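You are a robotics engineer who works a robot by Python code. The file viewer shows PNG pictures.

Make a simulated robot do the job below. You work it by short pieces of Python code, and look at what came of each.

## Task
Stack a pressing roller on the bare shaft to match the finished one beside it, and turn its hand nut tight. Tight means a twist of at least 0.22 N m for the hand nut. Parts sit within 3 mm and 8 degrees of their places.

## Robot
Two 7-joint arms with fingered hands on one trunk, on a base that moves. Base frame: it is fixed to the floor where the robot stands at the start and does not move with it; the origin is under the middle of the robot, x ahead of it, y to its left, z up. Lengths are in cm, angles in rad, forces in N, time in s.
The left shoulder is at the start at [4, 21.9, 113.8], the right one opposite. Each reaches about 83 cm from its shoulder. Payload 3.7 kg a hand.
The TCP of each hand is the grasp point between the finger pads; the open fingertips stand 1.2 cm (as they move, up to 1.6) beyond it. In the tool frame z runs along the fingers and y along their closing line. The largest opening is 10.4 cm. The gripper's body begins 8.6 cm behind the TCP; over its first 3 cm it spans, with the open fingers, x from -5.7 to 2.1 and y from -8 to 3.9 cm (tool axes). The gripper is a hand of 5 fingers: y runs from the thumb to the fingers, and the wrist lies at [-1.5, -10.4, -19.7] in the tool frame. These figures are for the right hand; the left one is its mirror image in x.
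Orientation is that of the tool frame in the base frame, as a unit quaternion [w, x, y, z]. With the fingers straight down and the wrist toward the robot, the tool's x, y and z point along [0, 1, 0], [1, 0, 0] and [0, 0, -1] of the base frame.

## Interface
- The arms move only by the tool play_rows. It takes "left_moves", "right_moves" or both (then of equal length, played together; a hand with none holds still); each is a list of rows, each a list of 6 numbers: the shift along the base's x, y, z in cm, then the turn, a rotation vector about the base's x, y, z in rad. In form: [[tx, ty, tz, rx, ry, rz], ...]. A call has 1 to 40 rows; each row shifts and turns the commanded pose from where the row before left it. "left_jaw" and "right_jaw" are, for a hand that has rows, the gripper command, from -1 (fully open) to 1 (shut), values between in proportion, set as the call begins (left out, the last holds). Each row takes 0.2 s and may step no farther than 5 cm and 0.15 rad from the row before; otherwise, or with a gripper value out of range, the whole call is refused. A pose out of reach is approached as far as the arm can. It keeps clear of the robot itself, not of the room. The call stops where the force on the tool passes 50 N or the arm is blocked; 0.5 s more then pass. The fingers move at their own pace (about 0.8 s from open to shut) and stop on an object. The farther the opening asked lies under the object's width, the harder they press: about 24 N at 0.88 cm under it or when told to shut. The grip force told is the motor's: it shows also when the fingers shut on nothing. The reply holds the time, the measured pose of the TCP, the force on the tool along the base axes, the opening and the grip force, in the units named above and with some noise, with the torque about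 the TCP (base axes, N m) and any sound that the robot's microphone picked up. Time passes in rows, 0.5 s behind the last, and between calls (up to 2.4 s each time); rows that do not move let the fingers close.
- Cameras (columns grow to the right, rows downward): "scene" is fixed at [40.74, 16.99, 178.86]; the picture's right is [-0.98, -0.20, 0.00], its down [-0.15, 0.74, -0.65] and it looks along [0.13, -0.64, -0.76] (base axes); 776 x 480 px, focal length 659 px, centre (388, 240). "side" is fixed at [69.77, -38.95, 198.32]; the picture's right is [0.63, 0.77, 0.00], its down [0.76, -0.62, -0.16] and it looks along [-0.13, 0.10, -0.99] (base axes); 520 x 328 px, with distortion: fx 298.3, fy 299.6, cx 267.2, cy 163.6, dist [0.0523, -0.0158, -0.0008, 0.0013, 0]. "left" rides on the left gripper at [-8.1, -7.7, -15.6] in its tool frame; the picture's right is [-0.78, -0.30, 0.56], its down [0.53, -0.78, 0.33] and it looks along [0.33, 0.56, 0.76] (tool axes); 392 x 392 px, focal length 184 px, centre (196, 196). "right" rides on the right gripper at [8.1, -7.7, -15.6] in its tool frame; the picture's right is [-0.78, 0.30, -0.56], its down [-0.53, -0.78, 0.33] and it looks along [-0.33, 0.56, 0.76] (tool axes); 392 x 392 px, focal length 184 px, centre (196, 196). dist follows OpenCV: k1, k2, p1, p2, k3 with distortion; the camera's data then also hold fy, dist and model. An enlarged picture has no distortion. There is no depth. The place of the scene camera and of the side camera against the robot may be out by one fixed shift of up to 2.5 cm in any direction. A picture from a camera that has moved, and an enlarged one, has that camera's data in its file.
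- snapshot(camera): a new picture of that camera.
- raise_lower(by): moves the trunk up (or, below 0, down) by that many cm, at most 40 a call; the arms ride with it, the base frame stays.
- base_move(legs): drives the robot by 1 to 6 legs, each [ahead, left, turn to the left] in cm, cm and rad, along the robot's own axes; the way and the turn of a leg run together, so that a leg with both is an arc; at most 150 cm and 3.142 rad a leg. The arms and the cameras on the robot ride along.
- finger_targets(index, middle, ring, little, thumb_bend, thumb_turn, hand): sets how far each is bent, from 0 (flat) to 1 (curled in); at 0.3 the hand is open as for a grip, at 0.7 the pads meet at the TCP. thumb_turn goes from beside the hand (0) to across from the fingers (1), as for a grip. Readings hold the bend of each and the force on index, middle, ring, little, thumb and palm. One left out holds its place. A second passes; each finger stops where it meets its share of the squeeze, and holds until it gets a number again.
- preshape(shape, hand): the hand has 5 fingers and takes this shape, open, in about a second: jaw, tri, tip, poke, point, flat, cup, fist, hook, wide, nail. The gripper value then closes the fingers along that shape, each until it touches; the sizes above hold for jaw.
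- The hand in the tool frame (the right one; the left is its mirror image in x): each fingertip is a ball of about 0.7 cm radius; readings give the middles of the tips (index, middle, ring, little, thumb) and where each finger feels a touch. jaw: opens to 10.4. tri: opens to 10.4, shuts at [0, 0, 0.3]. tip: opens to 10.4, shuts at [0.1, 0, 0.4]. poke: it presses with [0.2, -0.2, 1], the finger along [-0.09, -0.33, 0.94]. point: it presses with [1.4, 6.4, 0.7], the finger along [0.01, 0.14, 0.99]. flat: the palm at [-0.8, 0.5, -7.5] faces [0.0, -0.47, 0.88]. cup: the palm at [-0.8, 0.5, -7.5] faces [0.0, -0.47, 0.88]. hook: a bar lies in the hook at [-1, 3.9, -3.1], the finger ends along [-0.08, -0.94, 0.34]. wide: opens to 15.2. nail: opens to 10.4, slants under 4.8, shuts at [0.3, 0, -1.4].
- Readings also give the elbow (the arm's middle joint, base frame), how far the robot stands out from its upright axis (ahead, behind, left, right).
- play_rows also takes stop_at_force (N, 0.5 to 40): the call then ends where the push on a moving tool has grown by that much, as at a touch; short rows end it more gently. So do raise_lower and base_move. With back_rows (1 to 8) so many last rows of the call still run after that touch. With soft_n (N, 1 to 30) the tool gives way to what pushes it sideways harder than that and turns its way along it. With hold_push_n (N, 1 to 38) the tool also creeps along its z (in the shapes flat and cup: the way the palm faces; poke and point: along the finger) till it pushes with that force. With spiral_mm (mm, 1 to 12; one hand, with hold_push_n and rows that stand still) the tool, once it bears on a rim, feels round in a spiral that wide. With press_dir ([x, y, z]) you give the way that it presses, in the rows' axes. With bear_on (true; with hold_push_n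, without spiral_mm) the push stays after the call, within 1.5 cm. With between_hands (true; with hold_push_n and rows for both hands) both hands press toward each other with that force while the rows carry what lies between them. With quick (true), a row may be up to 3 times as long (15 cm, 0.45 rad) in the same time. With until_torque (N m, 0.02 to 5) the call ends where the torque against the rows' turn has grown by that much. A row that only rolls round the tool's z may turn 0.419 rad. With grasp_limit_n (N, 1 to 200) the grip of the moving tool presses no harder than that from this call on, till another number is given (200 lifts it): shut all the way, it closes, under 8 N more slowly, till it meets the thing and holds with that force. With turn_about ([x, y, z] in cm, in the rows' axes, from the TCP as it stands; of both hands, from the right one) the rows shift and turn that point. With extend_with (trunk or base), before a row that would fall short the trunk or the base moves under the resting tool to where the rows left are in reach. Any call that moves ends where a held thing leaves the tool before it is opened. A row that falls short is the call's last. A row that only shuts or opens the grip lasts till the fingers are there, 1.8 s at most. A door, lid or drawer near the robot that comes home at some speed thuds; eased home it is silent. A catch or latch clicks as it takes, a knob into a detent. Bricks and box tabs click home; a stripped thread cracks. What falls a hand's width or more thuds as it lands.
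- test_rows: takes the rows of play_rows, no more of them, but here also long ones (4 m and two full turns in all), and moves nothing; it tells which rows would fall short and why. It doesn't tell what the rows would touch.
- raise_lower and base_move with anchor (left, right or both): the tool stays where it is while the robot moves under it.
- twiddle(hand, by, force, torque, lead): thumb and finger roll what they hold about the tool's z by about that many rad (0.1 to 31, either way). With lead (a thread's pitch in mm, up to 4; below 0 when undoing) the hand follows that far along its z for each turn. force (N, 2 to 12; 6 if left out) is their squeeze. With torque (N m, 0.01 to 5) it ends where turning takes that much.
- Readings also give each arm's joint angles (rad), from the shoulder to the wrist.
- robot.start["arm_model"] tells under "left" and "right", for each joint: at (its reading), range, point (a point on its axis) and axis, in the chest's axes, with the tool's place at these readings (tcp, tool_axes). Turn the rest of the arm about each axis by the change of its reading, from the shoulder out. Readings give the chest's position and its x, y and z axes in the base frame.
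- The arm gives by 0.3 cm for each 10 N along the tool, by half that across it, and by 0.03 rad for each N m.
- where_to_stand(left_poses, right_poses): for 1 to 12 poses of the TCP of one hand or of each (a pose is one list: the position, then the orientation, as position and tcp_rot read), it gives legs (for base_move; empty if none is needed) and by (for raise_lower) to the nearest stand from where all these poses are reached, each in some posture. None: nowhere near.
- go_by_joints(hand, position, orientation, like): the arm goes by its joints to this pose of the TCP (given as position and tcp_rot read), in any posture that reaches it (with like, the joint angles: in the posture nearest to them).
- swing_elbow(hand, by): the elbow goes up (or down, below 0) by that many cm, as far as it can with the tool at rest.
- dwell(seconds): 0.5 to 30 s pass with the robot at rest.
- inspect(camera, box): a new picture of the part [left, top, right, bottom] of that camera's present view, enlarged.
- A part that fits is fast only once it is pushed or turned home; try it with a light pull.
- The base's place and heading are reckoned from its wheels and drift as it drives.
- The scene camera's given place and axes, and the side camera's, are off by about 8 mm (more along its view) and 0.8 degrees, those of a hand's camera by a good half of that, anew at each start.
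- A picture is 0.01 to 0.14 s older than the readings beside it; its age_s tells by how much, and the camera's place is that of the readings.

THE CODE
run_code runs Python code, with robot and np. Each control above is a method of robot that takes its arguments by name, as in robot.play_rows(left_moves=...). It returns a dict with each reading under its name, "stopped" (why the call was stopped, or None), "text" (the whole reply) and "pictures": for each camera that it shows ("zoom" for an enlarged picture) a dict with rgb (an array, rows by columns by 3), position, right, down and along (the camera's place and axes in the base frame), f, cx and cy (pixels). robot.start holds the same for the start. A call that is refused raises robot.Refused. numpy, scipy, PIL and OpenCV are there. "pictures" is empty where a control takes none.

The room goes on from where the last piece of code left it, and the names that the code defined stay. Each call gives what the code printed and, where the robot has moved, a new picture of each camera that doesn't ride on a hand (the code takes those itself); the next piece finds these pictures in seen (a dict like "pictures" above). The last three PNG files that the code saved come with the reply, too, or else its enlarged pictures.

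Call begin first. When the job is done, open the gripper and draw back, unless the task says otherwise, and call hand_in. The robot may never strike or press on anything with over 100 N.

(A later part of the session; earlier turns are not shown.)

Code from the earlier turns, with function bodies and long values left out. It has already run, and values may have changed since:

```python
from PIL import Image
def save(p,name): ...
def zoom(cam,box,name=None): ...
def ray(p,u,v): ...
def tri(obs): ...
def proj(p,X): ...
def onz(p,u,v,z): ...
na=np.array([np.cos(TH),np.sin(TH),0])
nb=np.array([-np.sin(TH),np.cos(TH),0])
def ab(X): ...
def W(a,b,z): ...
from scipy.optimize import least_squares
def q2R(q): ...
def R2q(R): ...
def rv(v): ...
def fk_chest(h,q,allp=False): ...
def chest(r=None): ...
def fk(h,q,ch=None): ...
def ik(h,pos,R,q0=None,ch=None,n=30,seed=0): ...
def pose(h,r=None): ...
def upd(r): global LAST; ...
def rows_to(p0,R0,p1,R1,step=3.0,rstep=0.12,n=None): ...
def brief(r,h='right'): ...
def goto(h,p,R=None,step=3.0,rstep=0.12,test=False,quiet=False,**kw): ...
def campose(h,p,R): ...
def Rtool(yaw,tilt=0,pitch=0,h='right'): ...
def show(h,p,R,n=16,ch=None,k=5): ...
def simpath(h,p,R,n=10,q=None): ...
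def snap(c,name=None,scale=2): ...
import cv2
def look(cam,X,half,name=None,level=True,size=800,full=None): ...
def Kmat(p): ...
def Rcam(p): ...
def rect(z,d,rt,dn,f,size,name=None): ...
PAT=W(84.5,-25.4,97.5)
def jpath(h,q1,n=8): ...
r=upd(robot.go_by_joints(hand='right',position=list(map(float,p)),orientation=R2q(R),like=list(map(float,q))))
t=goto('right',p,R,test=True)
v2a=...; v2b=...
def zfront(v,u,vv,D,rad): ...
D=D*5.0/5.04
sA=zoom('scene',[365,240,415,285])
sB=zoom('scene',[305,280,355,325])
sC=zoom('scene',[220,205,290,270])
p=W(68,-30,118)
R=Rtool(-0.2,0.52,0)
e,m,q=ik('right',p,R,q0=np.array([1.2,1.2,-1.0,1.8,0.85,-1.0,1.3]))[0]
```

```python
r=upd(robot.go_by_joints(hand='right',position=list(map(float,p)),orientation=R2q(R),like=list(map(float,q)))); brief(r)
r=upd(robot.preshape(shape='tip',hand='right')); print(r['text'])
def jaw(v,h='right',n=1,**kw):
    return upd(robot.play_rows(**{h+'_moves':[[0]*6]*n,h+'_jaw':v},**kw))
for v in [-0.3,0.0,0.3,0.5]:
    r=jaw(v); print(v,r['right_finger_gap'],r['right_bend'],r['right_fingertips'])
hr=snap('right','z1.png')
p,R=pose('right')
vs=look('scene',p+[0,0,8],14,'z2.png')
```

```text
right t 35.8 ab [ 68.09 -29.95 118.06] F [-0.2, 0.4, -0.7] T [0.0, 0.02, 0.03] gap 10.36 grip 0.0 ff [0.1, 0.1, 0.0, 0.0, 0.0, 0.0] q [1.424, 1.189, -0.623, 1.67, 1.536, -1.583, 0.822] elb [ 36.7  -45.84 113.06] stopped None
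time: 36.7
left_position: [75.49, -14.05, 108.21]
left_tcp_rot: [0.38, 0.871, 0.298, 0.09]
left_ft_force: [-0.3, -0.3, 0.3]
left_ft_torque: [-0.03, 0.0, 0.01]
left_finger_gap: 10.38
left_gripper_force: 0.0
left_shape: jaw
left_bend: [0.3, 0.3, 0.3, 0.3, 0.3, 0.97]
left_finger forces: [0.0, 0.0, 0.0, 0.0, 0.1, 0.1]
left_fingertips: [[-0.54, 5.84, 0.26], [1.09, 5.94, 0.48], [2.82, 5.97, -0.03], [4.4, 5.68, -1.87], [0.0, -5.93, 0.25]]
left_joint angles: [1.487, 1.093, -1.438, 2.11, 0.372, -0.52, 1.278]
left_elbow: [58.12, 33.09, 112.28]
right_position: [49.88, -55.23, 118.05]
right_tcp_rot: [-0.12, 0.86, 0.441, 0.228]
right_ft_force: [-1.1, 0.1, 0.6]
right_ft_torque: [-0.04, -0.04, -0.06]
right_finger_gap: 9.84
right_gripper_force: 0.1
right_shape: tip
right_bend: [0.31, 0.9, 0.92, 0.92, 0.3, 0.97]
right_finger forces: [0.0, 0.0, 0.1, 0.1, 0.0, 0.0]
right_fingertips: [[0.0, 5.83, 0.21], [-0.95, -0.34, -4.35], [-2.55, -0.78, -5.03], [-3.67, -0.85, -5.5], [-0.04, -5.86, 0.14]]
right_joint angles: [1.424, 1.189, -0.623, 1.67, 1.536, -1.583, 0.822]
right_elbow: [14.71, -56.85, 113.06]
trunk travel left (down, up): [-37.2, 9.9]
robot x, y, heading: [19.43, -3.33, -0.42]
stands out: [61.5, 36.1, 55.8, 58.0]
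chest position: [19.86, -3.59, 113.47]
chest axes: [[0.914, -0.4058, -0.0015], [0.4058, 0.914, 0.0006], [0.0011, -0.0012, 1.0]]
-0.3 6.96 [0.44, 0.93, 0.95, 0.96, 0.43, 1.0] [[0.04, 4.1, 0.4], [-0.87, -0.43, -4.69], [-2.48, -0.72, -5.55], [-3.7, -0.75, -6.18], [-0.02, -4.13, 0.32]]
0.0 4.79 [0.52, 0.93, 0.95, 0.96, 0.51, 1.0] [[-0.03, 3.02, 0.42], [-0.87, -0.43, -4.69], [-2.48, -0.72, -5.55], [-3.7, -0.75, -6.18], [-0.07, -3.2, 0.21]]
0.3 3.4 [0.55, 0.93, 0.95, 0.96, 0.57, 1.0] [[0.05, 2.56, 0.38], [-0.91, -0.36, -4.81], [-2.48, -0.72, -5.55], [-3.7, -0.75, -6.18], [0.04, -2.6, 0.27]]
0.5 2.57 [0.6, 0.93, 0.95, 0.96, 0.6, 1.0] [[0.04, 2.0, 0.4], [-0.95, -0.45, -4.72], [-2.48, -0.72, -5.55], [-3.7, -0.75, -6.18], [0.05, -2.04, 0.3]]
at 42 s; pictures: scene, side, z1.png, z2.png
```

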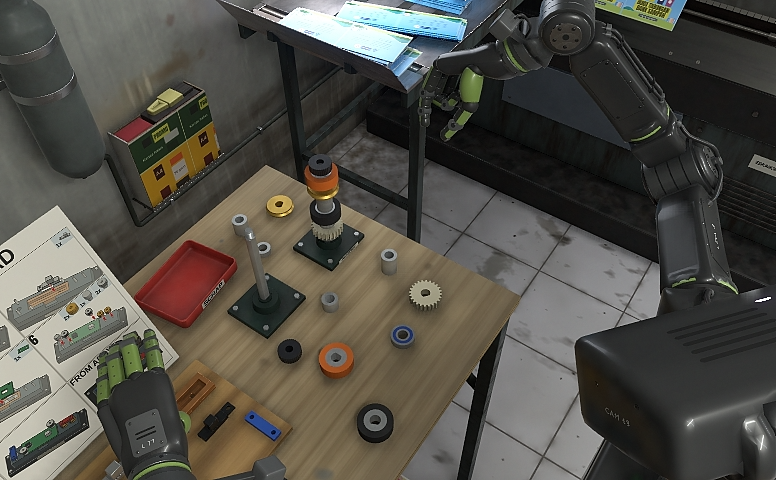

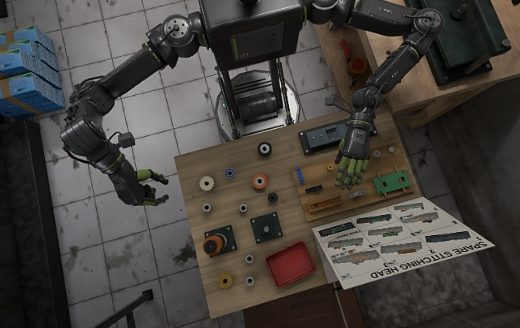

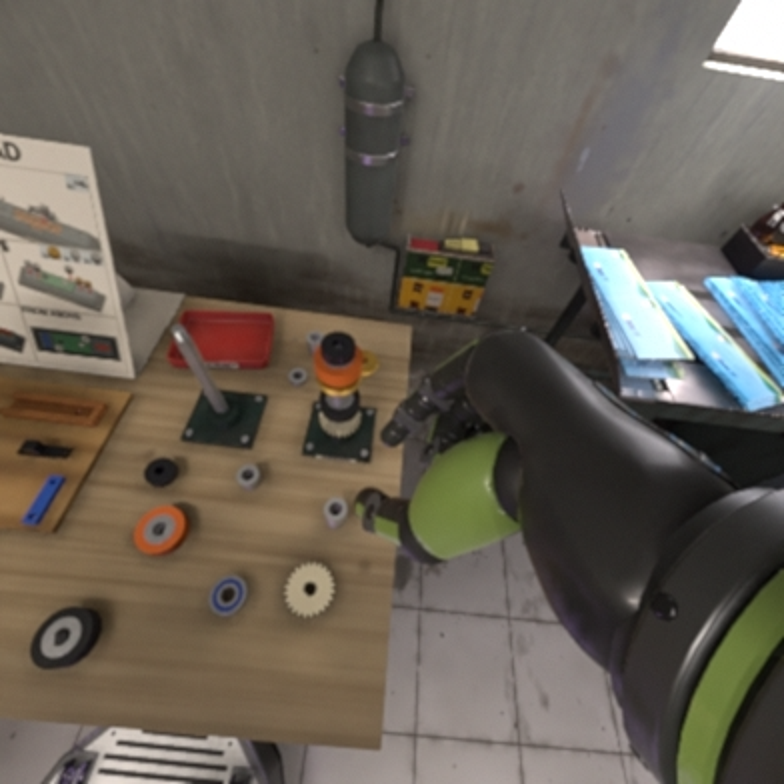

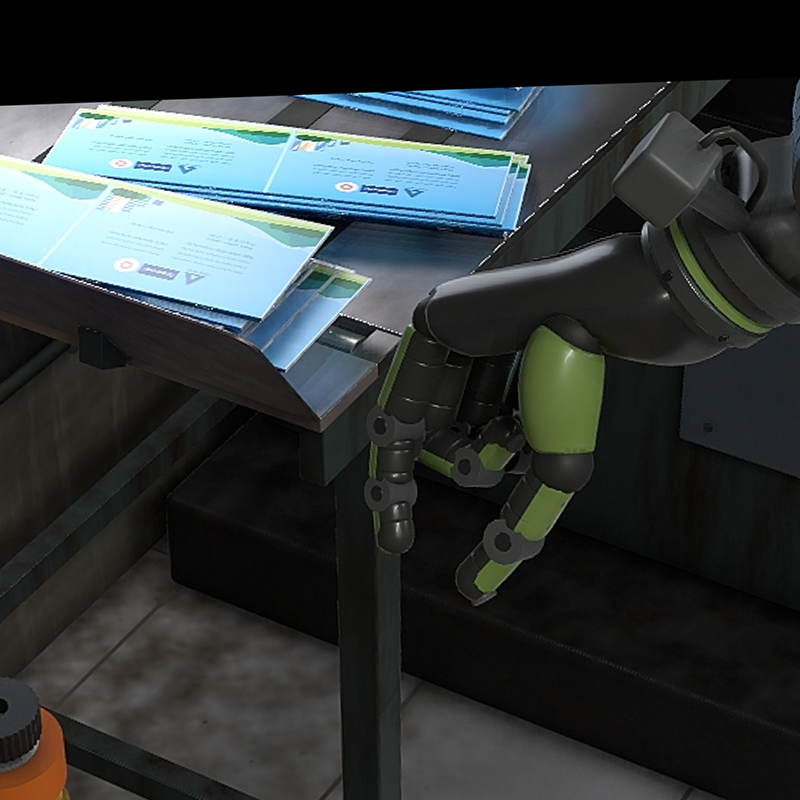

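```python
from scipy.ndimage import map_coordinates, gaussian_filter
def projN(p,X):
    d=(np.asarray(X,float)-np.array(p['position']))@Rcam(p).T
    return np.stack([p['cx']+p['f']*d[...,0]/d[...,2],p['cy']+p.get('fy',p['f'])*d[...,1]/d[...,2]],-1)
def samp(p,X):
    uv=projN(p,X)-0.5
    return np.stack([map_coordinates(p['rgb'][...,c].astype(float),[uv[...,1],uv[...,0]],order=1,mode='nearest') for c in range(3)],-1)
def topview(p,X,half=3,n=300,e1=None,e2=None):
    e1=na if e1 is None else e1; e2=nb if e2 is None else e2
    s=(np.arange(n)+.5)/n*2*half-half
    G=np.array(X)[None,None]-s[:,None,None]*e1-s[None,:,None]*e2
    return samp(p,G)
def zoomat(cam,X,half,full=None):
    p=full or robot.snapshot(camera=cam)['pictures'][cam]
    X=np.array(X,float); H,Wd=p['rgb'].shape[:2]
    cs=projN(p,X+half*np.array([[1,0,0],[-1,0,0],[0,1,0],[0,-1,0],[.7,.7,0],[.7,-.7,0],[-.7,.7,0],[-.7,-.7,0]]))
    c=proj(p,X)
    if (X-p['position'])@p['along']<3 or not(5<c[0]<Wd-5 and 5<c[1]<H-5): return None
    box=[int(max(0,cs[:,0].min())),int(max(0,cs[:,1].min())),int(min(Wd,cs[:,0].max()+1)),int(min(H,cs[:,1].max()+1))]
    return zoom(cam,box)
def fitcirc(p,X,rad,search=1.0,e1=None,e2=None,arc=None,pol=0,win=0.1):
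    """circle of about radius rad in the plane through X; returns centre, radius, rms, share of inliers"""
    e1=na if e1 is None else e1; e2=nb if e2 is None else e2
    X=np.array(X,float); th=np.linspace(0,2*np.pi,120,endpoint=False) if arc is None else np.linspace(arc[0],arc[1],90)
    U=np.cos(th)[:,None]*e1+np.sin(th)[:,None]*e2
    def ed(a,b):
        d=b-a
        return np.linalg.norm(d,axis=-1) if pol==0 else pol*d.sum(-1)/1.73
    if search>0:
        g=np.arange(-search,search+1e-6,0.04)
        C=X+g[:,None,None]*e1+g[None,:,None]*e2
        Us=U[::3]
        a=samp(p,C[:,:,None]+(rad-0.06)*Us); b=samp(p,C[:,:,None]+(rad+0.06)*Us)
        sc_=np.sign(ed(a,b))*np.sqrt(np.abs(ed(a,b))); sc_=sc_.mean(-1)
        i,j=np.unravel_index(sc_.argmax(),sc_.shape); X=C[i,j]
    for it in range(3):
        rs=rad+np.linspace(-win,win,41)
        I=samp(p,X+rs[None,:,None]*U[:,None]); I=gaussian_filter(I,(0.7,2.0,0))
        g=ed(I[:,:-2],I[:,2:]); k=g.argmax(1); rr=rs[1:-1][k]; w=g.max(1)
        ok=(k>0)&(k<38)&(w>0.3*np.median(w))
        A=np.c_[np.cos(th),np.sin(th),np.ones_like(th)]
        o=least_squares(lambda x:(A@x-rr)[ok],[0,0,rad],loss='cauchy',f_scale=0.012)
        X=X+o.x[0]*e1+o.x[1]*e2; rad=o.x[2]
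    res=np.abs(A@o.x-rr); inl=ok&(res<0.03)
    return X,rad,float(np.sqrt((res[inl]**2).mean())),float(inl.mean())
def drawtop(p,X,circs=(),half=3,n=260,label='',gain=1.0,e1=None,e2=None):
    e1=na if e1 is None else e1; e2=nb if e2 is None else e2
    im=np.clip(topview(p,X,half,n,e1,e2)*gain,0,255).astype(np.uint8).copy()
    for c,rad in circs:
        d=c-X; u=(half-d@e2)/(2*half)*n-.5; v=(half-d@e1)/(2*half)*n-.5
        for t in np.linspace(0,2*np.pi,24,endpoint=False):
            cv2.circle(im,(int(round(u+rad*n/2/half*np.cos(t))),int(round(v+rad*n/2/half*np.sin(t)))),1,(255,0,0),-1)
    cv2.putText(im,label,(3,14),0,0.45,(255,255,0),1)
    return im
def sheet(ims,name,cols=5):
    while len(ims)%cols: ims=ims+[np.zeros_like(ims[0])]
    Image.fromarray(np.concatenate([np.concatenate(ims[i:i+cols],1) for i in range(0,len(ims),cols)],0)).save(name)
ZT=86.0
F={'orange':(W(67.7,-6.6,ZT+1.8),1.53,0),'black':(W(56.6,-1.8,ZT+1.8),1.5,-1),'bearing':(W(61.7,-16.3,ZT+1.2),1.55,0),'B':(W(75.5,-14.8,ZT+2.1),0.77,1),'A':(W(72,-27,ZT+3.7),0.77,1),'gear':(W(63.2,-25.4,ZT+1.4),0.75,1),'D':(W(93,-17.2,ZT+1.2),0.77,1),'C':(W(99.9,-18.7,ZT+2.9),0.77,1),'nut':(W(74.7,-3.5,ZT+1.9),0.58,1),'brass':(W(98,-27.2,ZT+1.2),0.75,1),'pat':(W(84.5,-25.4,105.4),0.58,1),'shaft':(W(84.2,-8.5,104.5),0.55,0)}
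VIEWS=[]
def collect(cam,off=np.zeros(3),names=None,half=3.2):
    full=robot.snapshot(camera=cam)['pictures'][cam]
    V={'cam':cam,'full':full,'z':{}}
    for k in names or F:
        z=zoomat(cam,F[k][0]+off,half,full)
        if z is not None: V['z'][k]=z
    VIEWS.append(V); return V
jaw(-1)
goto('right',W(70,-18,108),Rtool(-0.3,0.52))
V=collect('right')
print([z['position'] for z in V['z'].values()][:4])
sheet([drawtop(z,F[k][0],[(F[k][0],F[k][1])],label=k) for k,z in V['z'].items()],'z1.png',4)
```

```text
right t 49.4 ab [ 69.91 -18.09 108.  ] F [-0.4, 0.1, -0.1] T [-0.01, -0.02, 0.03] gap 9.79 grip 0.1 ff [0.0, 0.0, 0.0, 0.0, 0.1, 0.0] q [1.232, 1.072, -0.75, 2.023, 1.213, -1.422, 1.293] elb [ 39.6  -44.34 109.33] stopped None
    right joints allow a turn about the tool's z of : [2.618, -3.665]
[array([ 50.14, -40.56, 125.54]), array([ 50.14, -40.56, 125.55]), array([ 50.14, -40.56, 125.55]), array([ 50.14, -40.56, 125.55])]
at 54 s; pictures: scene, side, z1.png
```

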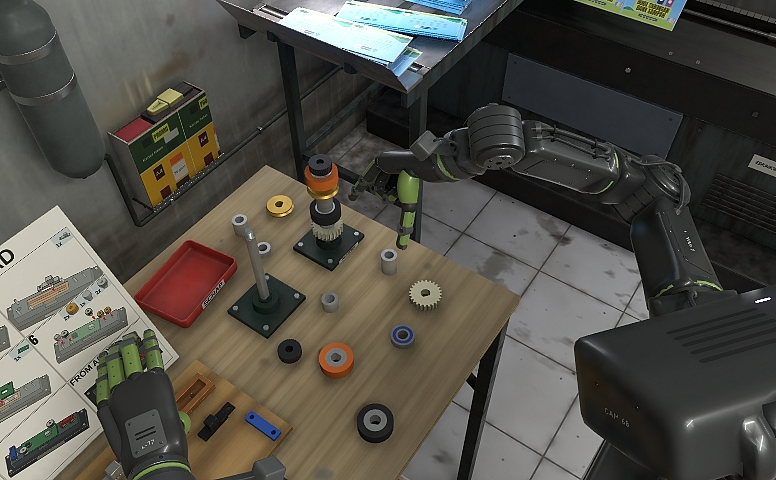

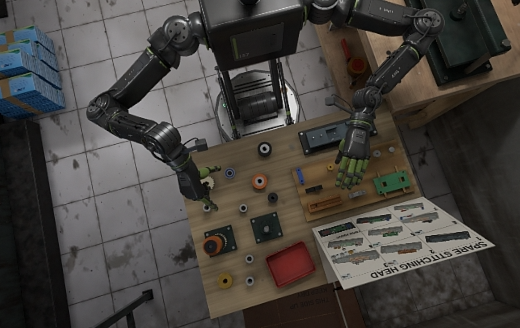

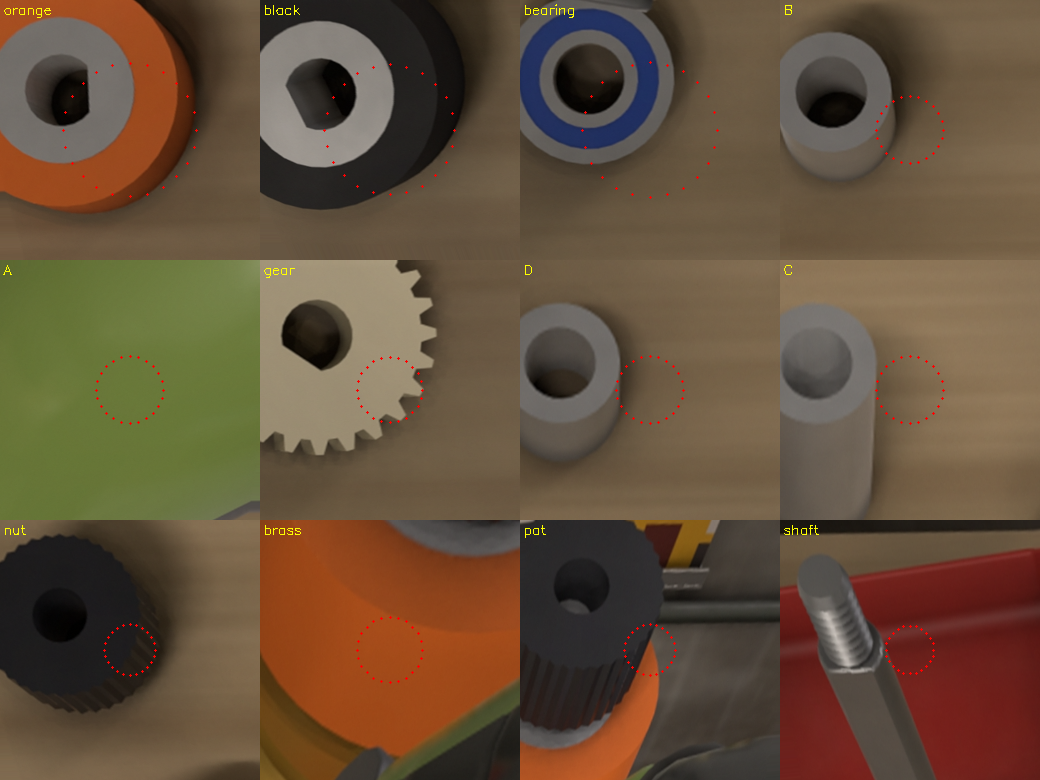

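```python
newab={'orange':(68.6,-5.0,1.68),'black':(57.4,-0.2,1.68),'bearing':(62.9,-14.9,1.6),'B':(76.4,-13,0.83),'A':(73,-25.3,0.83),'gear':(64.5,-23.7,0.83),'D':(93.65,-15.1,0.83),'C':(100.5,-16.5,0.83),'nut':(75.5,-1.9,0.62),'brass':(98.9,-25.2,0.83),'pat':(85.95,-23.8,0.62),'shaft':(85.8,-6.4,0.52)}
for k,(a,b,rad) in newab.items(): F[k]=(W(a,b,F[k][0][2]),rad,F[k][2])
for p,R in [(W(72,-4,113),Rtool(-0.7,0.52)),(W(84,-12,116),Rtool(0.3,0.52)),(W(76,-28,114),Rtool(0.9,0.4)),(W(66,-26,103),Rtool(0.3,0.52)),(W(68,-12,99),Rtool(-0.4,0.52))]:
    t=goto('right',p,R,test=True)
    if 'every row' not in t['text']: continue
    goto('right',p,R); robot.dwell(seconds=0.5)
    V=collect('right')
print(len(VIEWS))
```

```text
every row is in reach
right fingertips at the last pose, as now bent (base frame): [[66.6, -38.3, 112.8], [61.0, -34.0, 116.6], [59.3, -34.5, 116.5], [58.1, -35.0, 116.5], [61.5, -27.7, 112.8]]
right t 58.4 ab [ 72.24  -4.13 112.78] F [0.0, -1.0, 0.0] T [0.01, 0.02, 0.0] gap 9.79 grip 0.1 ff [0.1, 0.1, 0.1, 0.0, 0.0, 0.0] q [1.635, 0.543, -1.126, 1.927, 0.944, -1.861, 2.011] elb [ 51.62 -31.55 116.55] stopped None
    right joints allow a turn about the tool's z of : [1.222, -4.538]
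every row is in reach
right fingertips at the last pose, as now bent (base frame): [[77.3, -45.7, 116.0], [70.7, -48.1, 119.8], [70.2, -49.8, 119.7], [69.9, -51.1, 119.8], [65.6, -44.3, 116.1]]
right t 66.8 ab [ 83.65 -11.66 116.23] F [0.5, 0.0, 0.8] T [-0.02, 0.0, 0.0] gap 9.79 grip 0.0 ff [0.0, 0.0, 0.0, 0.1, 0.1, 0.0] q [1.649, 0.482, -0.885, 0.866, 1.536, -1.459, 0.253] elb [ 52.39 -30.21 117.83] stopped None
    right joints allow a turn about the tool's z of : [1.222, -0.524]
every row is in reach
right fingertips at the last pose, as now bent (base frame): [[63.0, -54.1, 113.8], [58.7, -59.4, 117.9], [59.2, -61.1, 118.0], [59.7, -62.3, 118.3], [52.6, -59.5, 113.8]]
right t 74.9 ab [ 75.93 -28.08 113.71] F [0.2, -0.2, 0.2] T [0.01, -0.01, 0.0] gap 9.79 grip 0.0 ff [0.1, 0.0, 0.0, 0.1, 0.0, 0.1] q [1.772, 0.548, -0.834, 0.333, 1.613, -1.948, -0.749] elb [ 50.61 -32.42 121.13] stopped None
    right joints allow a turn about the tool's z of : [2.269, 0.0]
every row is in reach
right fingertips at the last pose, as now bent (base frame): [[55.4, -51.5, 103.1], [48.8, -53.9, 106.9], [48.3, -55.6, 106.8], [48.1, -56.9, 106.9], [43.8, -50.1, 103.2]]
right t 82.7 ab [ 66.09 -26.07 103.26] F [0.1, 0.3, -0.2] T [0.05, 0.01, -0.02] gap 9.79 grip 0.0 ff [0.0, 0.0, 0.0, 0.1, 0.0, 0.0] q [0.927, 1.3, -0.625, 1.744, 1.857, -1.204, 0.227] elb [ 32.3  -47.1  110.07] stopped None
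    right joints allow a turn about the tool's z of : [2.793, -1.571]
every row is in reach
right fingertips at the last pose, as now bent (base frame): [[61.2, -43.0, 98.8], [54.6, -40.6, 102.6], [53.1, -41.6, 102.5], [52.0, -42.5, 102.6], [53.1, -34.5, 98.9]]
right t 90.9 ab [ 68.06 -11.77  98.91] F [0.0, 0.3, 0.1] T [-0.01, -0.01, 0.02] gap 9.79 grip 0.0 ff [0.0, 0.1, 0.0, 0.0, 0.0, 0.1] q [1.033, 0.962, -0.862, 2.232, 0.841, -1.443, 1.639] elb [ 41.1  -42.39 104.94] stopped None
    right joints allow a turn about the tool's z of : [1.571, -4.189]
6
at 97 s; pictures: scene, side, 160_zoom.png, 161_zoom.png, 162_zoom.png
```

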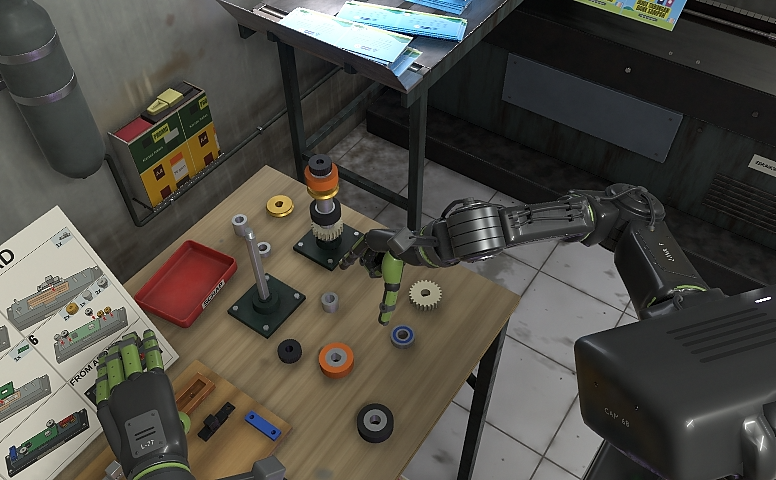

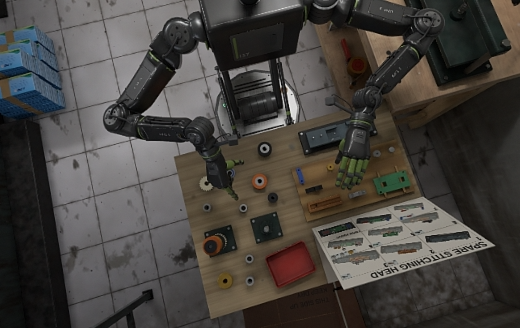

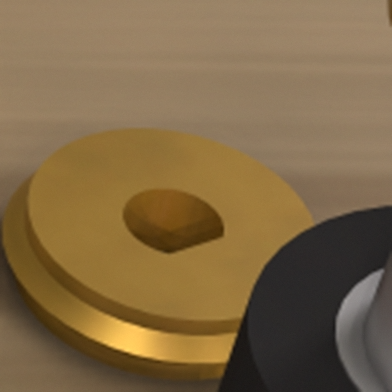

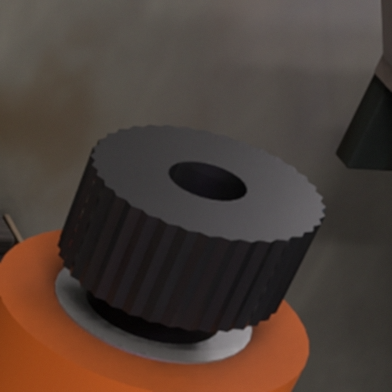

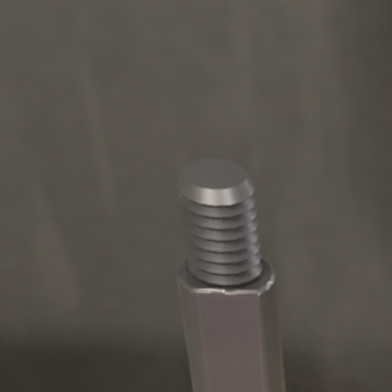

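```python
def fitview(V,off=np.zeros(3),search=0.9):
    V['fit']={}; ims=[]
    for k in F:
        if k not in V['z']: ims.append(np.zeros((130,130,3),np.uint8)); continue
        z=V['z'][k]; X,rad,pol=F[k]
        c,rr,rms,inl=fitcirc(z,X+off,rad,search=search,pol=pol)
        V['fit'][k]=(c,rr,rms,inl)
        ims.append(drawtop(z,c,[(c,rr)],half=rad*1.5,n=130,label='%s %.2f %.2f'%(k[:3],rr,inl),gain=1.5 if k in('nut','pat') else 1))
    return ims
ims=[]
for V in VIEWS: ims+=fitview(V)
sheet(ims,'z1.png',12)
```

```text
at 97 s; pictures: z1.png
```

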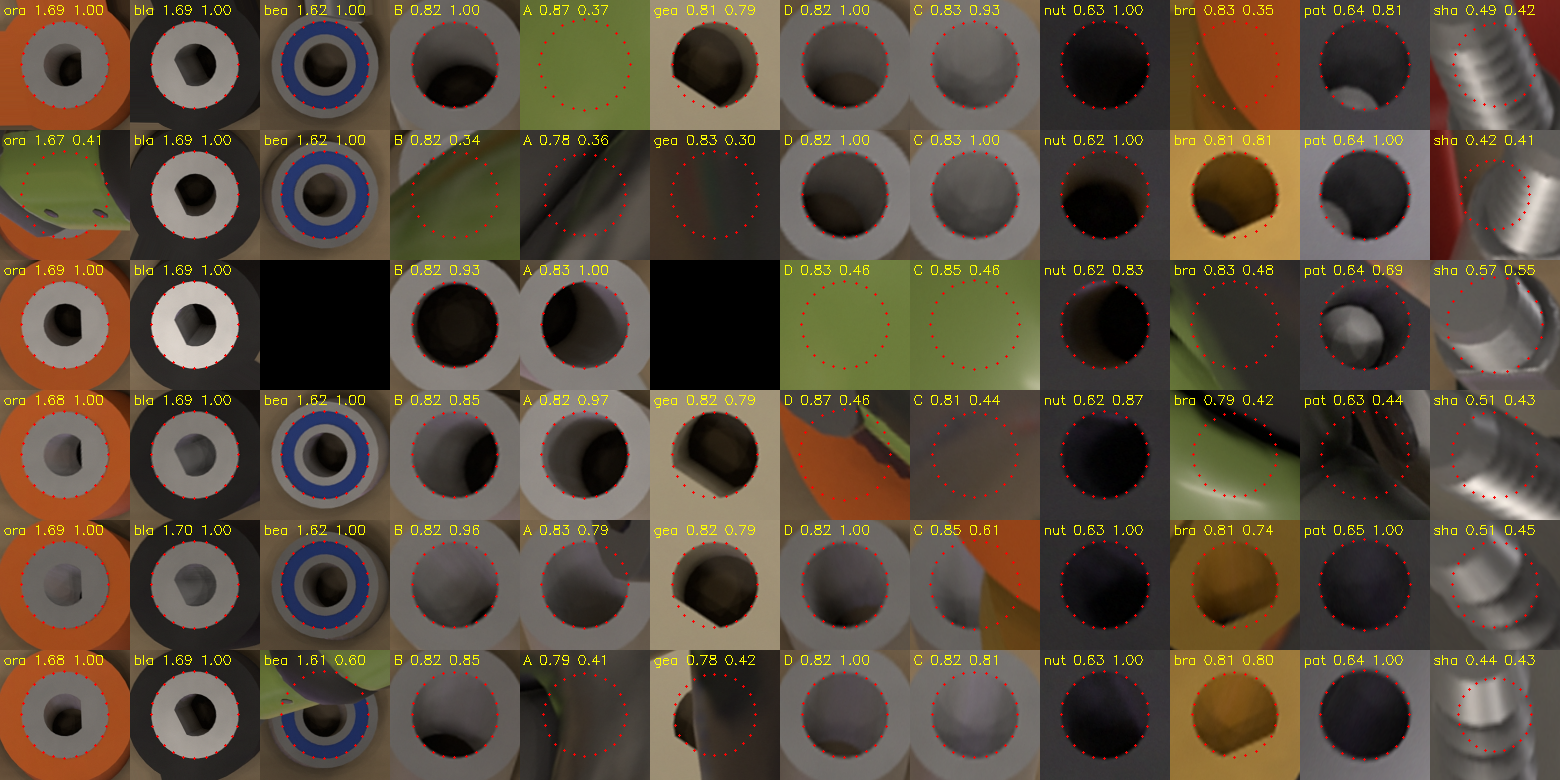

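```python
def applycal(p,x):
    """x: rotvec(3), shift(3) in the camera's own axes"""
    q=dict(p); Rc=Rcam(p).T; 
    U,_,Vt=np.linalg.svd(Rc); Rc=U@Vt
    Rn=Rc@rv(x[:3]); q['position']=np.array(p['position'])+Rc@x[3:6]
    q['right'],q['down'],q['along']=Rn.T
    return q
def bundle(views,cams,names,thr=0.68,perview=None):
    obs=[]
    for i,V in enumerate(views):
        for k,(c,rr,rms,inl) in V['fit'].items():
            if inl>=thr and k in names:
                z=V['z'][k]; obs.append((i,V['cam'],k,z,proj(z,c)))
    nc=len(cams); nv=len(views)
    x0=np.r_[np.zeros(6*nc),np.concatenate([F[k][0] for k in names]),np.zeros(6*nv)]
    def res(x,full=False):
        out=[]
        for i,cam,k,z,uv in obs:
            q=applycal(z,x[6*cams.index(cam):][:6]+(x[6*nc+3*len(names)+6*i:][:6] if cam in('right','left') else 0)); X=x[6*nc+3*names.index(k):][:3]
            dep=(X-q['position'])@q['along']
            out.append((proj(q,X)-uv)/z['f']*dep*abs((X-q['position'])@q['along'])/np.linalg.norm(X-q['position']))
        out=np.array(out)
        if full: return out
        pri=[x[6*j:6*j+6]/np.r_[[0.015]*3,[2.0 if c in('scene','side') else 0.5]*3] for j,c in enumerate(cams)]
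        pv=x[6*nc+3*len(names):].reshape(-1,6)/np.r_[[perview[0]]*3,[perview[1]]*3]
        return np.r_[out.ravel()/0.01,np.concatenate(pri),pv.ravel()]
    o=least_squares(res,x0,loss='soft_l1',f_scale=2,x_scale='jac')
    e=res(o.x,True); cov=np.linalg.pinv(o.jac.T@o.jac); sdv=np.sqrt(np.diag(cov))
    print('rms',np.sqrt((e**2).mean()),'max',np.abs(e).max())
    cal={c:o.x[6*j:6*j+6] for j,c in enumerate(cams)}
    P={k:o.x[6*nc+3*j:][:3] for j,k in enumerate(names)}
    with np.printoptions(precision=4):
        for j,c in enumerate(cams): print(c,cal[c],'sd',sdv[6*j:6*j+6])
        print(o.x[6*nc+3*len(names):].reshape(-1,6))
    for j,k in enumerate(names): print(k,ab(P[k]),sdv[6*nc+3*j:][:3])
    return cal,P
names=[k for k in F if k!='shaft']
cal,P=bundle(VIEWS,['right'],names,perview=(1e-5,1e-4))
cal,P=bundle(VIEWS,['right'],names,perview=(1e-3,3e-2))
```

```text
rms 0.03616129552018554 max 0.12775971012564016
right [ 0.0013  0.0032 -0.0008  0.3618 -1.0197 -1.5788] sd [0.0006 0.0006 0.0003 0.0283 0.0657 0.0925]
[[-0. -0. -0. -0.  0. -0.]
 [ 0.  0.  0.  0. -0.  0.]
 [-0. -0.  0. -0.  0. -0.]
 [ 0.  0.  0.  0. -0.  0.]
 [-0.  0. -0.  0.  0.  0.]
 [ 0. -0. -0. -0. -0.  0.]]
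orange [68.68 -5.18 89.29] [0.01 0.02 0.12]
black [57.35 -0.27 89.2 ] [0.02 0.03 0.11]
bearing [ 62.88 -15.14  88.55] [0.02 0.02 0.12]
B [ 76.54 -13.24  89.54] [0.01 0.01 0.11]
A [ 73.16 -25.54  91.41] [0.01 0.02 0.12]
gear [ 64.48 -24.11  88.88] [0.01 0.02 0.12]
D [ 94.05 -15.41  88.61] [0.02 0.02 0.1 ]
C [100.93 -16.88  90.42] [0.03 0.02 0.11]
nut [75.66 -1.98 89.25] [0.01 0.01 0.11]
brass [ 98.94 -25.3   88.62] [0.02 0.03 0.1 ]
pat [ 85.58 -23.96 107.68] [0.02 0.02 0.11]
rms 0.0021089660380848095 max 0.005164182158039362
right [ 0.0007  0.0018 -0.0034  0.205  -0.3788 -0.3451] sd [0.0013 0.0019 0.0022 0.0858 0.2156 0.3547]
[[-0.0008 -0.      0.0002 -0.0208  0.005  -0.0364]
 [-0.0004 -0.0003 -0.0002  0.0032  0.0129  0.0384]
 [-0.0001 -0.0005 -0.0002  0.0105 -0.0024 -0.0297]
 [ 0.0024 -0.0005 -0.0003 -0.0099 -0.0268 -0.0048]
 [-0.0009  0.0011  0.0002  0.0319  0.0168  0.0093]
 [ 0.0006  0.0003  0.0002 -0.0119 -0.0083  0.0209]]
orange [68.74 -5.17 88.01] [0.06 0.06 0.42]
black [57.46 -0.34 88.  ] [0.09 0.08 0.41]
bearing [ 62.97 -15.12  87.2 ] [0.06 0.07 0.42]
B [ 76.61 -13.18  88.22] [0.05 0.05 0.42]
A [ 73.26 -25.5   90.02] [0.06 0.06 0.42]
gear [ 64.59 -24.08  87.43] [0.06 0.08 0.42]
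D [ 94.13 -15.32  87.22] [0.06 0.05 0.42]
C [100.92 -16.74  89.12] [0.07 0.06 0.42]
nut [75.7  -1.97 88.02] [0.06 0.05 0.42]
brass [ 99.07 -25.19  87.21] [0.08 0.06 0.43]
pat [ 85.7  -23.86 106.29] [0.05 0.05 0.41]
at 97 s; pictures: none, as the robot has not moved
```

```python
for k in names: F[k]=(P[k]+[0,0,0],F[k][1],F[k][2])
off=np.array(W(-1.0,-1.8,1.3))
for cam in ['scene','side']:
    V=collect(cam,off=off,half=4)
V=collect('left',half=4)
ims=[]
for V in VIEWS[6:8]: ims+=fitview(V,off=off,search=1.4)
ims+=fitview(VIEWS[8],search=1.4)
sheet(ims,'z1.png',12)
ims=[]
for i,V in enumerate(VIEWS):
    if 'shaft' in V['z']:
        z=V['z']['shaft']; X=W(85.6,-6.5,105.2)+(off if V['cam'] in('scene','side') else 0)
        ims.append(drawtop(z,X,[],half=2,n=300,label=str(i),gain=1.4))
sheet(ims,'z2.png',5)
```

```text
at 111 s; pictures: z1.png, z2.png
```

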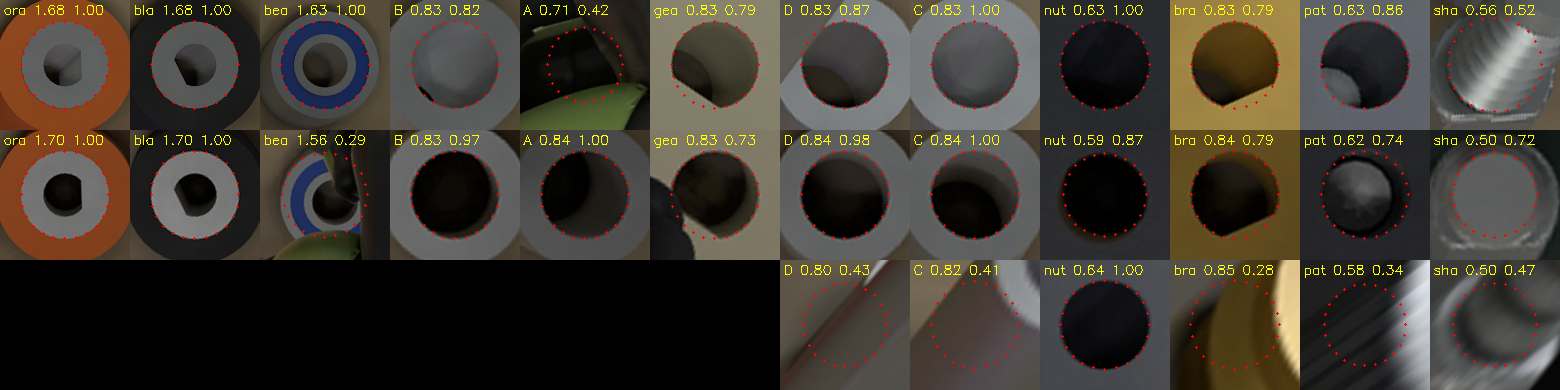

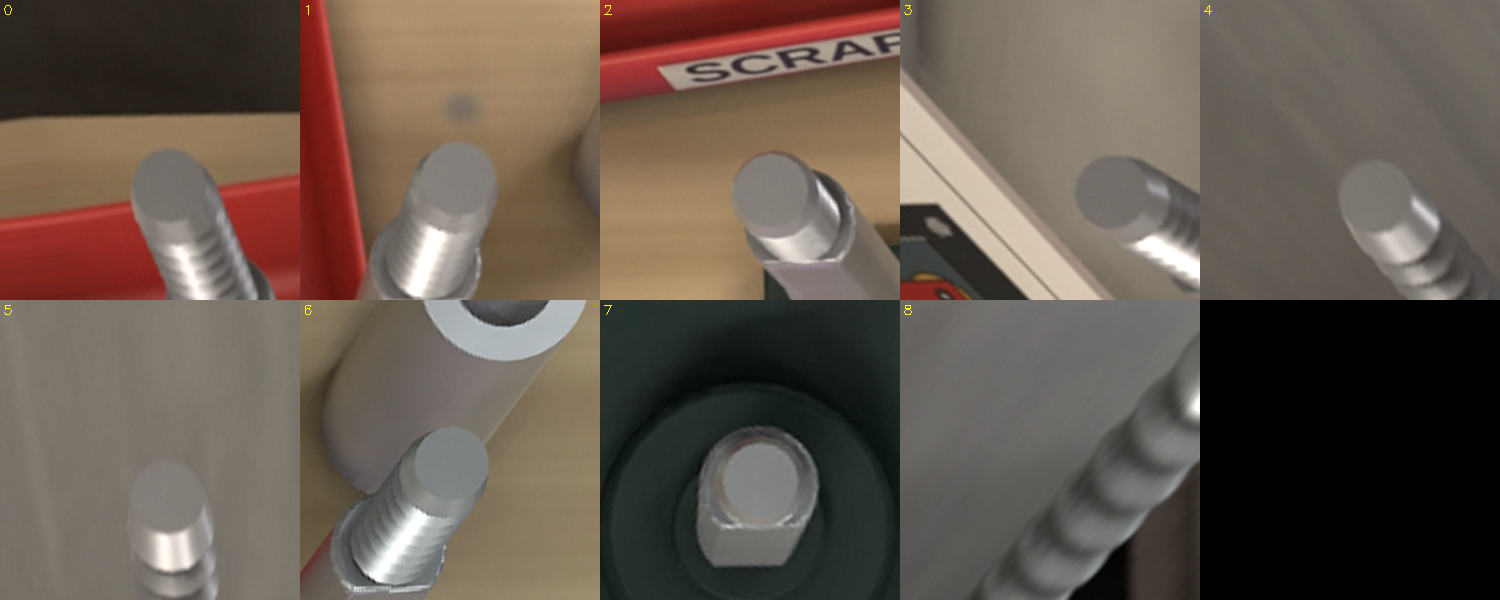

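```python
man={0:(168,185),1:(159,178),2:(172,189),3:(211,191),4:(175,196),5:(167,196),6:(151,163),7:(159,181)}
for i,(u,v) in man.items():
    V=VIEWS[i]; X=W(85.6,-6.5,105.2)+(off if V['cam'] in('scene','side') else 0)
    c=X-(u-150)/75*nb-(v-150)/75*na
    V['fit']['shaft']=(c,0.48,0,1.0)
VIEWS[7]['fit'].pop('nut');VIEWS[7]['fit'].pop('pat')
F['shaft']=(W(85.3,-6.6,105.2),0.48,0)
names=list(F)
cal,P=bundle(VIEWS[:8],['right','scene','side'],names,perview=(1e-3,3e-2))
```

```text
rms 0.0029376576064767098 max 0.009529495118998218
right [ 0.0004  0.0031 -0.0023  0.1692 -0.5162 -0.5494] sd [0.001  0.0016 0.0018 0.0693 0.2033 0.3399]
scene [-0.0014 -0.0098 -0.0023 -0.5381  0.7522 -0.1508] sd [0.0011 0.0016 0.0017 0.173  0.2578 0.3439]
side [ 0.0077  0.0028 -0.0098  1.3709  1.7037  1.4397] sd [0.0011 0.0011 0.0021 0.112  0.1391 0.405 ]
[[-0.001  -0.0002  0.0005 -0.0134  0.0074 -0.0378]
 [-0.0004  0.     -0.0003 -0.0037  0.0135  0.0503]
 [ 0.     -0.0005 -0.0006  0.011   0.0009 -0.0345]
 [ 0.0026 -0.0003 -0.0005 -0.0106 -0.0351 -0.0129]
 [-0.0009  0.0007  0.0006  0.0322  0.0116  0.0128]
 [ 0.0006  0.0003  0.0003 -0.0115 -0.0041  0.0232]
 [ 0.      0.      0.      0.      0.      0.    ]
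 [ 0.      0.      0.      0.      0.      0.    ]]
orange [68.74 -5.14 88.28] [0.06 0.05 0.4 ]
black [57.47 -0.29 88.27] [0.07 0.07 0.4 ]
bearing [ 62.96 -15.08  87.46] [0.06 0.06 0.4 ]
B [ 76.59 -13.16  88.48] [0.05 0.05 0.4 ]
A [ 73.24 -25.46  90.27] [0.05 0.05 0.4 ]
gear [ 64.56 -24.03  87.66] [0.06 0.06 0.4 ]
D [ 94.1  -15.33  87.47] [0.05 0.05 0.4 ]
C [100.89 -16.76  89.37] [0.06 0.06 0.4 ]
nut [75.7  -1.96 88.28] [0.05 0.05 0.4 ]
brass [ 99.01 -25.2   87.48] [0.07 0.06 0.41]
pat [ 85.67 -23.85 106.53] [0.05 0.04 0.4 ]
shaft [ 85.32  -6.85 105.85] [0.04 0.04 0.39]
at 111 s; pictures: none, as the robot has not moved
```

```python
CAL=dict(cal); CAL['left']=np.zeros(6)
def C_(z,cam): return applycal(z,CAL[cam])
def fitflat(p,c,ang0,d0=0.63,e1=None,e2=None,pol=1,span=0.38,win=0.12):
    e1=na if e1 is None else e1; e2=nb if e2 is None else e2
    ang=ang0; d=d0
    for it in range(4):
        n=np.cos(ang)*e1+np.sin(ang)*e2; t=-np.sin(ang)*e1+np.cos(ang)*e2
        ts=np.linspace(-span,span,40); ds=d+np.linspace(-win,win,61)
        I=samp(p,c+ts[:,None,None]*t+ds[None,:,None]*n); I=gaussian_filter(I,(1,2.5,0))
        dI=I[:,2:]-I[:,:-2]
        g=np.linalg.norm(dI,axis=-1) if pol==0 else pol*dI.sum(-1)
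        k=g.argmax(1); dd=ds[1:-1][k]
        o=least_squares(lambda x:x[0]+x[1]*ts-dd,[np.median(dd),0],loss='cauchy',f_scale=0.01)
        d=o.x[0]*np.cos(np.arctan(o.x[1])); ang-=np.arctan(o.x[1])
    return ang,d,float(np.mean(np.abs(o.fun)<0.02))
for k,a0 in [('gear',147),('black',115),('orange',-90),('brass',-155)]:
    for i,V in enumerate(VIEWS[:8]):
        if k in V['fit'] and V['fit'][k][3]>0.68:
            z=C_(V['z'][k],V['cam']); c,rr,_,_=fitcirc(z,P[k],F[k][1],search=0.2,pol=F[k][2])
            a,d,q=fitflat(z,c,np.radians(a0)); print(k,i,'r %.3f ang %.1f d %.3f q %.2f'%(rr,np.degrees(a),d,q))
for k,rad in [('bearing',2.0),('orange',2.7),('black',2.7),('B',1.4),('brass',2.4),('nut',1.9)]:
    V=VIEWS[6]; z=C_(V['z'][k],V['cam']); print(k,fitcirc(z,P[k],rad,search=0,win=0.15)[1:])
ims=[]
for i in [2,5,6,7]:
    V=VIEWS[i]; z=C_(V['z']['shaft'],V['cam']); X=P['shaft']-[0,0,1.5]
    ims.append(drawtop(z,X,[(X,0.8)],half=1.2,n=380,label=str(i),gain=1.4))
sheet(ims,'z1.png',4)
```

```text
gear 0 r 0.826 ang 146.5 d 0.634 q 1.00
gear 3 r 0.827 ang 146.4 d 0.634 q 1.00
gear 4 r 0.828 ang 146.7 d 0.634 q 1.00
gear 6 r 0.833 ang 146.4 d 0.637 q 1.00
gear 7 r 0.828 ang 145.9 d 0.631 q 0.85
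black 0 r 1.700 ang 116.6 d 0.636 q 1.00
black 1 r 1.702 ang 116.6 d 0.635 q 1.00
black 2 r 1.700 ang 116.5 d 0.633 q 1.00
black 3 r 1.697 ang 116.4 d 0.636 q 1.00
black 4 r 1.704 ang 116.7 d 0.640 q 1.00
black 5 r 1.703 ang 116.6 d 0.637 q 1.00
black 6 r 1.695 ang 116.5 d 0.635 q 1.00
black 7 r 1.697 ang 116.4 d 0.638 q 1.00
orange 0 r 1.695 ang -87.6 d 0.633 q 1.00
orange 2 r 1.696 ang -87.6 d 0.629 q 1.00
orange 3 r 1.692 ang -87.8 d 0.630 q 1.00
orange 4 r 1.699 ang -87.4 d 0.640 q 1.00
orange 5 r 1.698 ang -88.4 d 0.636 q 1.00
orange 6 r 1.695 ang -87.5 d 0.637 q 1.00
orange 7 r 1.695 ang -87.6 d 0.637 q 1.00
brass 1 r 0.825 ang -155.6 d 0.638 q 1.00
brass 4 r 0.829 ang -155.3 d 0.638 q 1.00
brass 5 r 0.828 ang -155.8 d 0.638 q 1.00
brass 6 r 0.830 ang -155.5 d 0.640 q 1.00
brass 7 r 0.829 ang -155.6 d 0.637 q 1.00
bearing (np.float64(1.9937330419750612), 0.002737661353896081, 1.0)
orange (np.float64(2.6941644076930986), 0.002452338010236426, 1.0)
black (np.float64(2.6927036205421766), 0.0038761641779998983, 0.8416666666666667)
B (np.float64(1.396354144034884), 0.0029967844230777336, 0.825)
brass (np.float64(2.3919807847747623), 0.0021607855255707646, 1.0)
nut (np.float64(1.866777841093692), 0.013757313534932562, 0.725)
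at 111 s; pictures: z1.png
```

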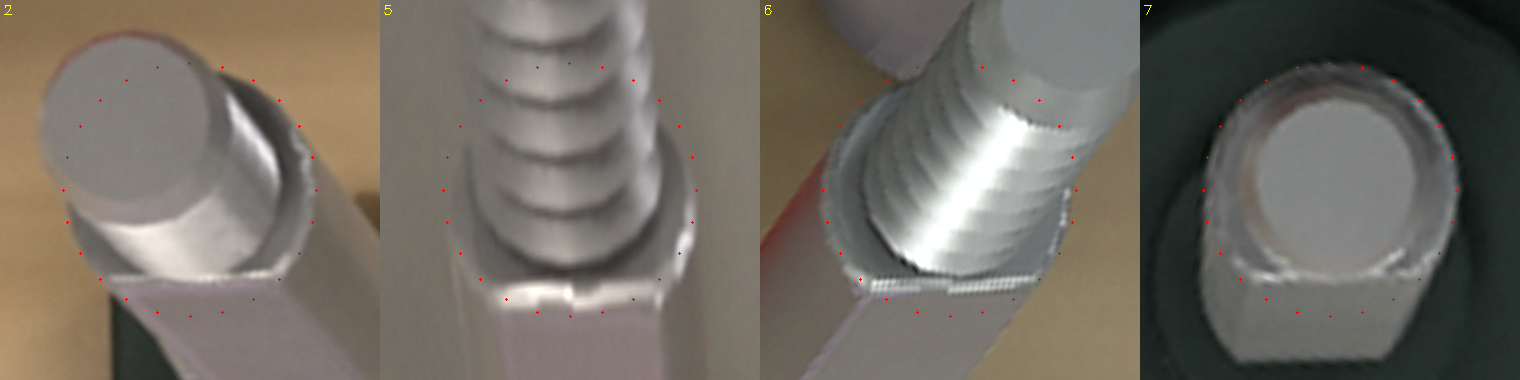

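```python
FLAT={'shaft':181.0,'gear':146.5,'black':116.6,'orange':-87.6,'brass':-155.6}
GZ=np.array([0,0,0.33])
R=Rtool(-0.3,0.52)
G=P['bearing']+[0,0,4]
t=goto('right',G-R@GZ,R,test=True)
jaw(-0.25)
goto('right',G-R@GZ,R)
for i in range(4):
    r=upd(robot.dwell(seconds=0.5)); s=robot.snapshot(camera='right')['pictures']['right']
    p_,R_=pose('right')
    with np.printoptions(precision=4): print(r['right_position'],r['right_tcp_rot'],s['position'],s['along'],R_.T@(s['position']-p_),r['right_ft_force'])
print('target',G-R@GZ,R2q(R))
z=look('right',G-[0,0,2],6,'z1.png',level=False)
z=look('scene',G-[0,0,0]+off,7,'z2.png')
```

```text
every row is in reach
right fingertips at the last pose, as now bent (base frame): [[55.4, -43.6, 91.7], [48.6, -41.9, 95.5], [47.2, -43.1, 95.4], [46.3, -44.0, 95.5], [46.6, -35.9, 91.8]]
right t 116.0 ab [ 62.98 -15.48  91.82] F [0.6, 0.7, 0.1] T [0.0, -0.02, 0.0] gap 6.68 grip 0.0 ff [0.0, 0.1, 0.1, 0.0, 0.0, 0.0] q [0.735, 1.248, -0.864, 2.356, 0.756, -1.086, 1.613] elb [ 32.17 -46.45 105.56] stopped None
    right joints allow a turn about the tool's z of : [1.571, -0.698]
[51.09, -39.94, 91.85] [-0.106, 0.882, 0.395, 0.234] [ 44.77 -35.14 109.3 ] [ 0.4724 -0.3033 -0.8275] [  8.1158  -7.9487 -15.4414] [-0.3, -0.3, 0.5]
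[51.09, -39.92, 91.86] [-0.107, 0.882, 0.396, 0.234] [ 44.76 -35.12 109.31] [ 0.4727 -0.3031 -0.8275] [  8.1292  -7.9801 -15.4222] [-0.5, -0.6, 0.3]
[51.09, -39.93, 91.85] [-0.106, 0.882, 0.396, 0.233] [ 44.76 -35.13 109.3 ] [ 0.4725 -0.3032 -0.8275] [  8.0918  -7.963  -15.4507] [0.0, 0.4, 0.4]
[51.09, -39.93, 91.85] [-0.106, 0.882, 0.396, 0.233] [ 44.77 -35.13 109.3 ] [ 0.4725 -0.3032 -0.8275] [  8.0976  -7.9556 -15.4474] [-0.5, 0.2, 0.3]
target [ 51.15 -39.67  91.75] [-0.10585867858332391, 0.8806583511779434, 0.39793273092241477, 0.23427409231446739]
at 118 s; pictures: scene, side, z1.png, z2.png
```

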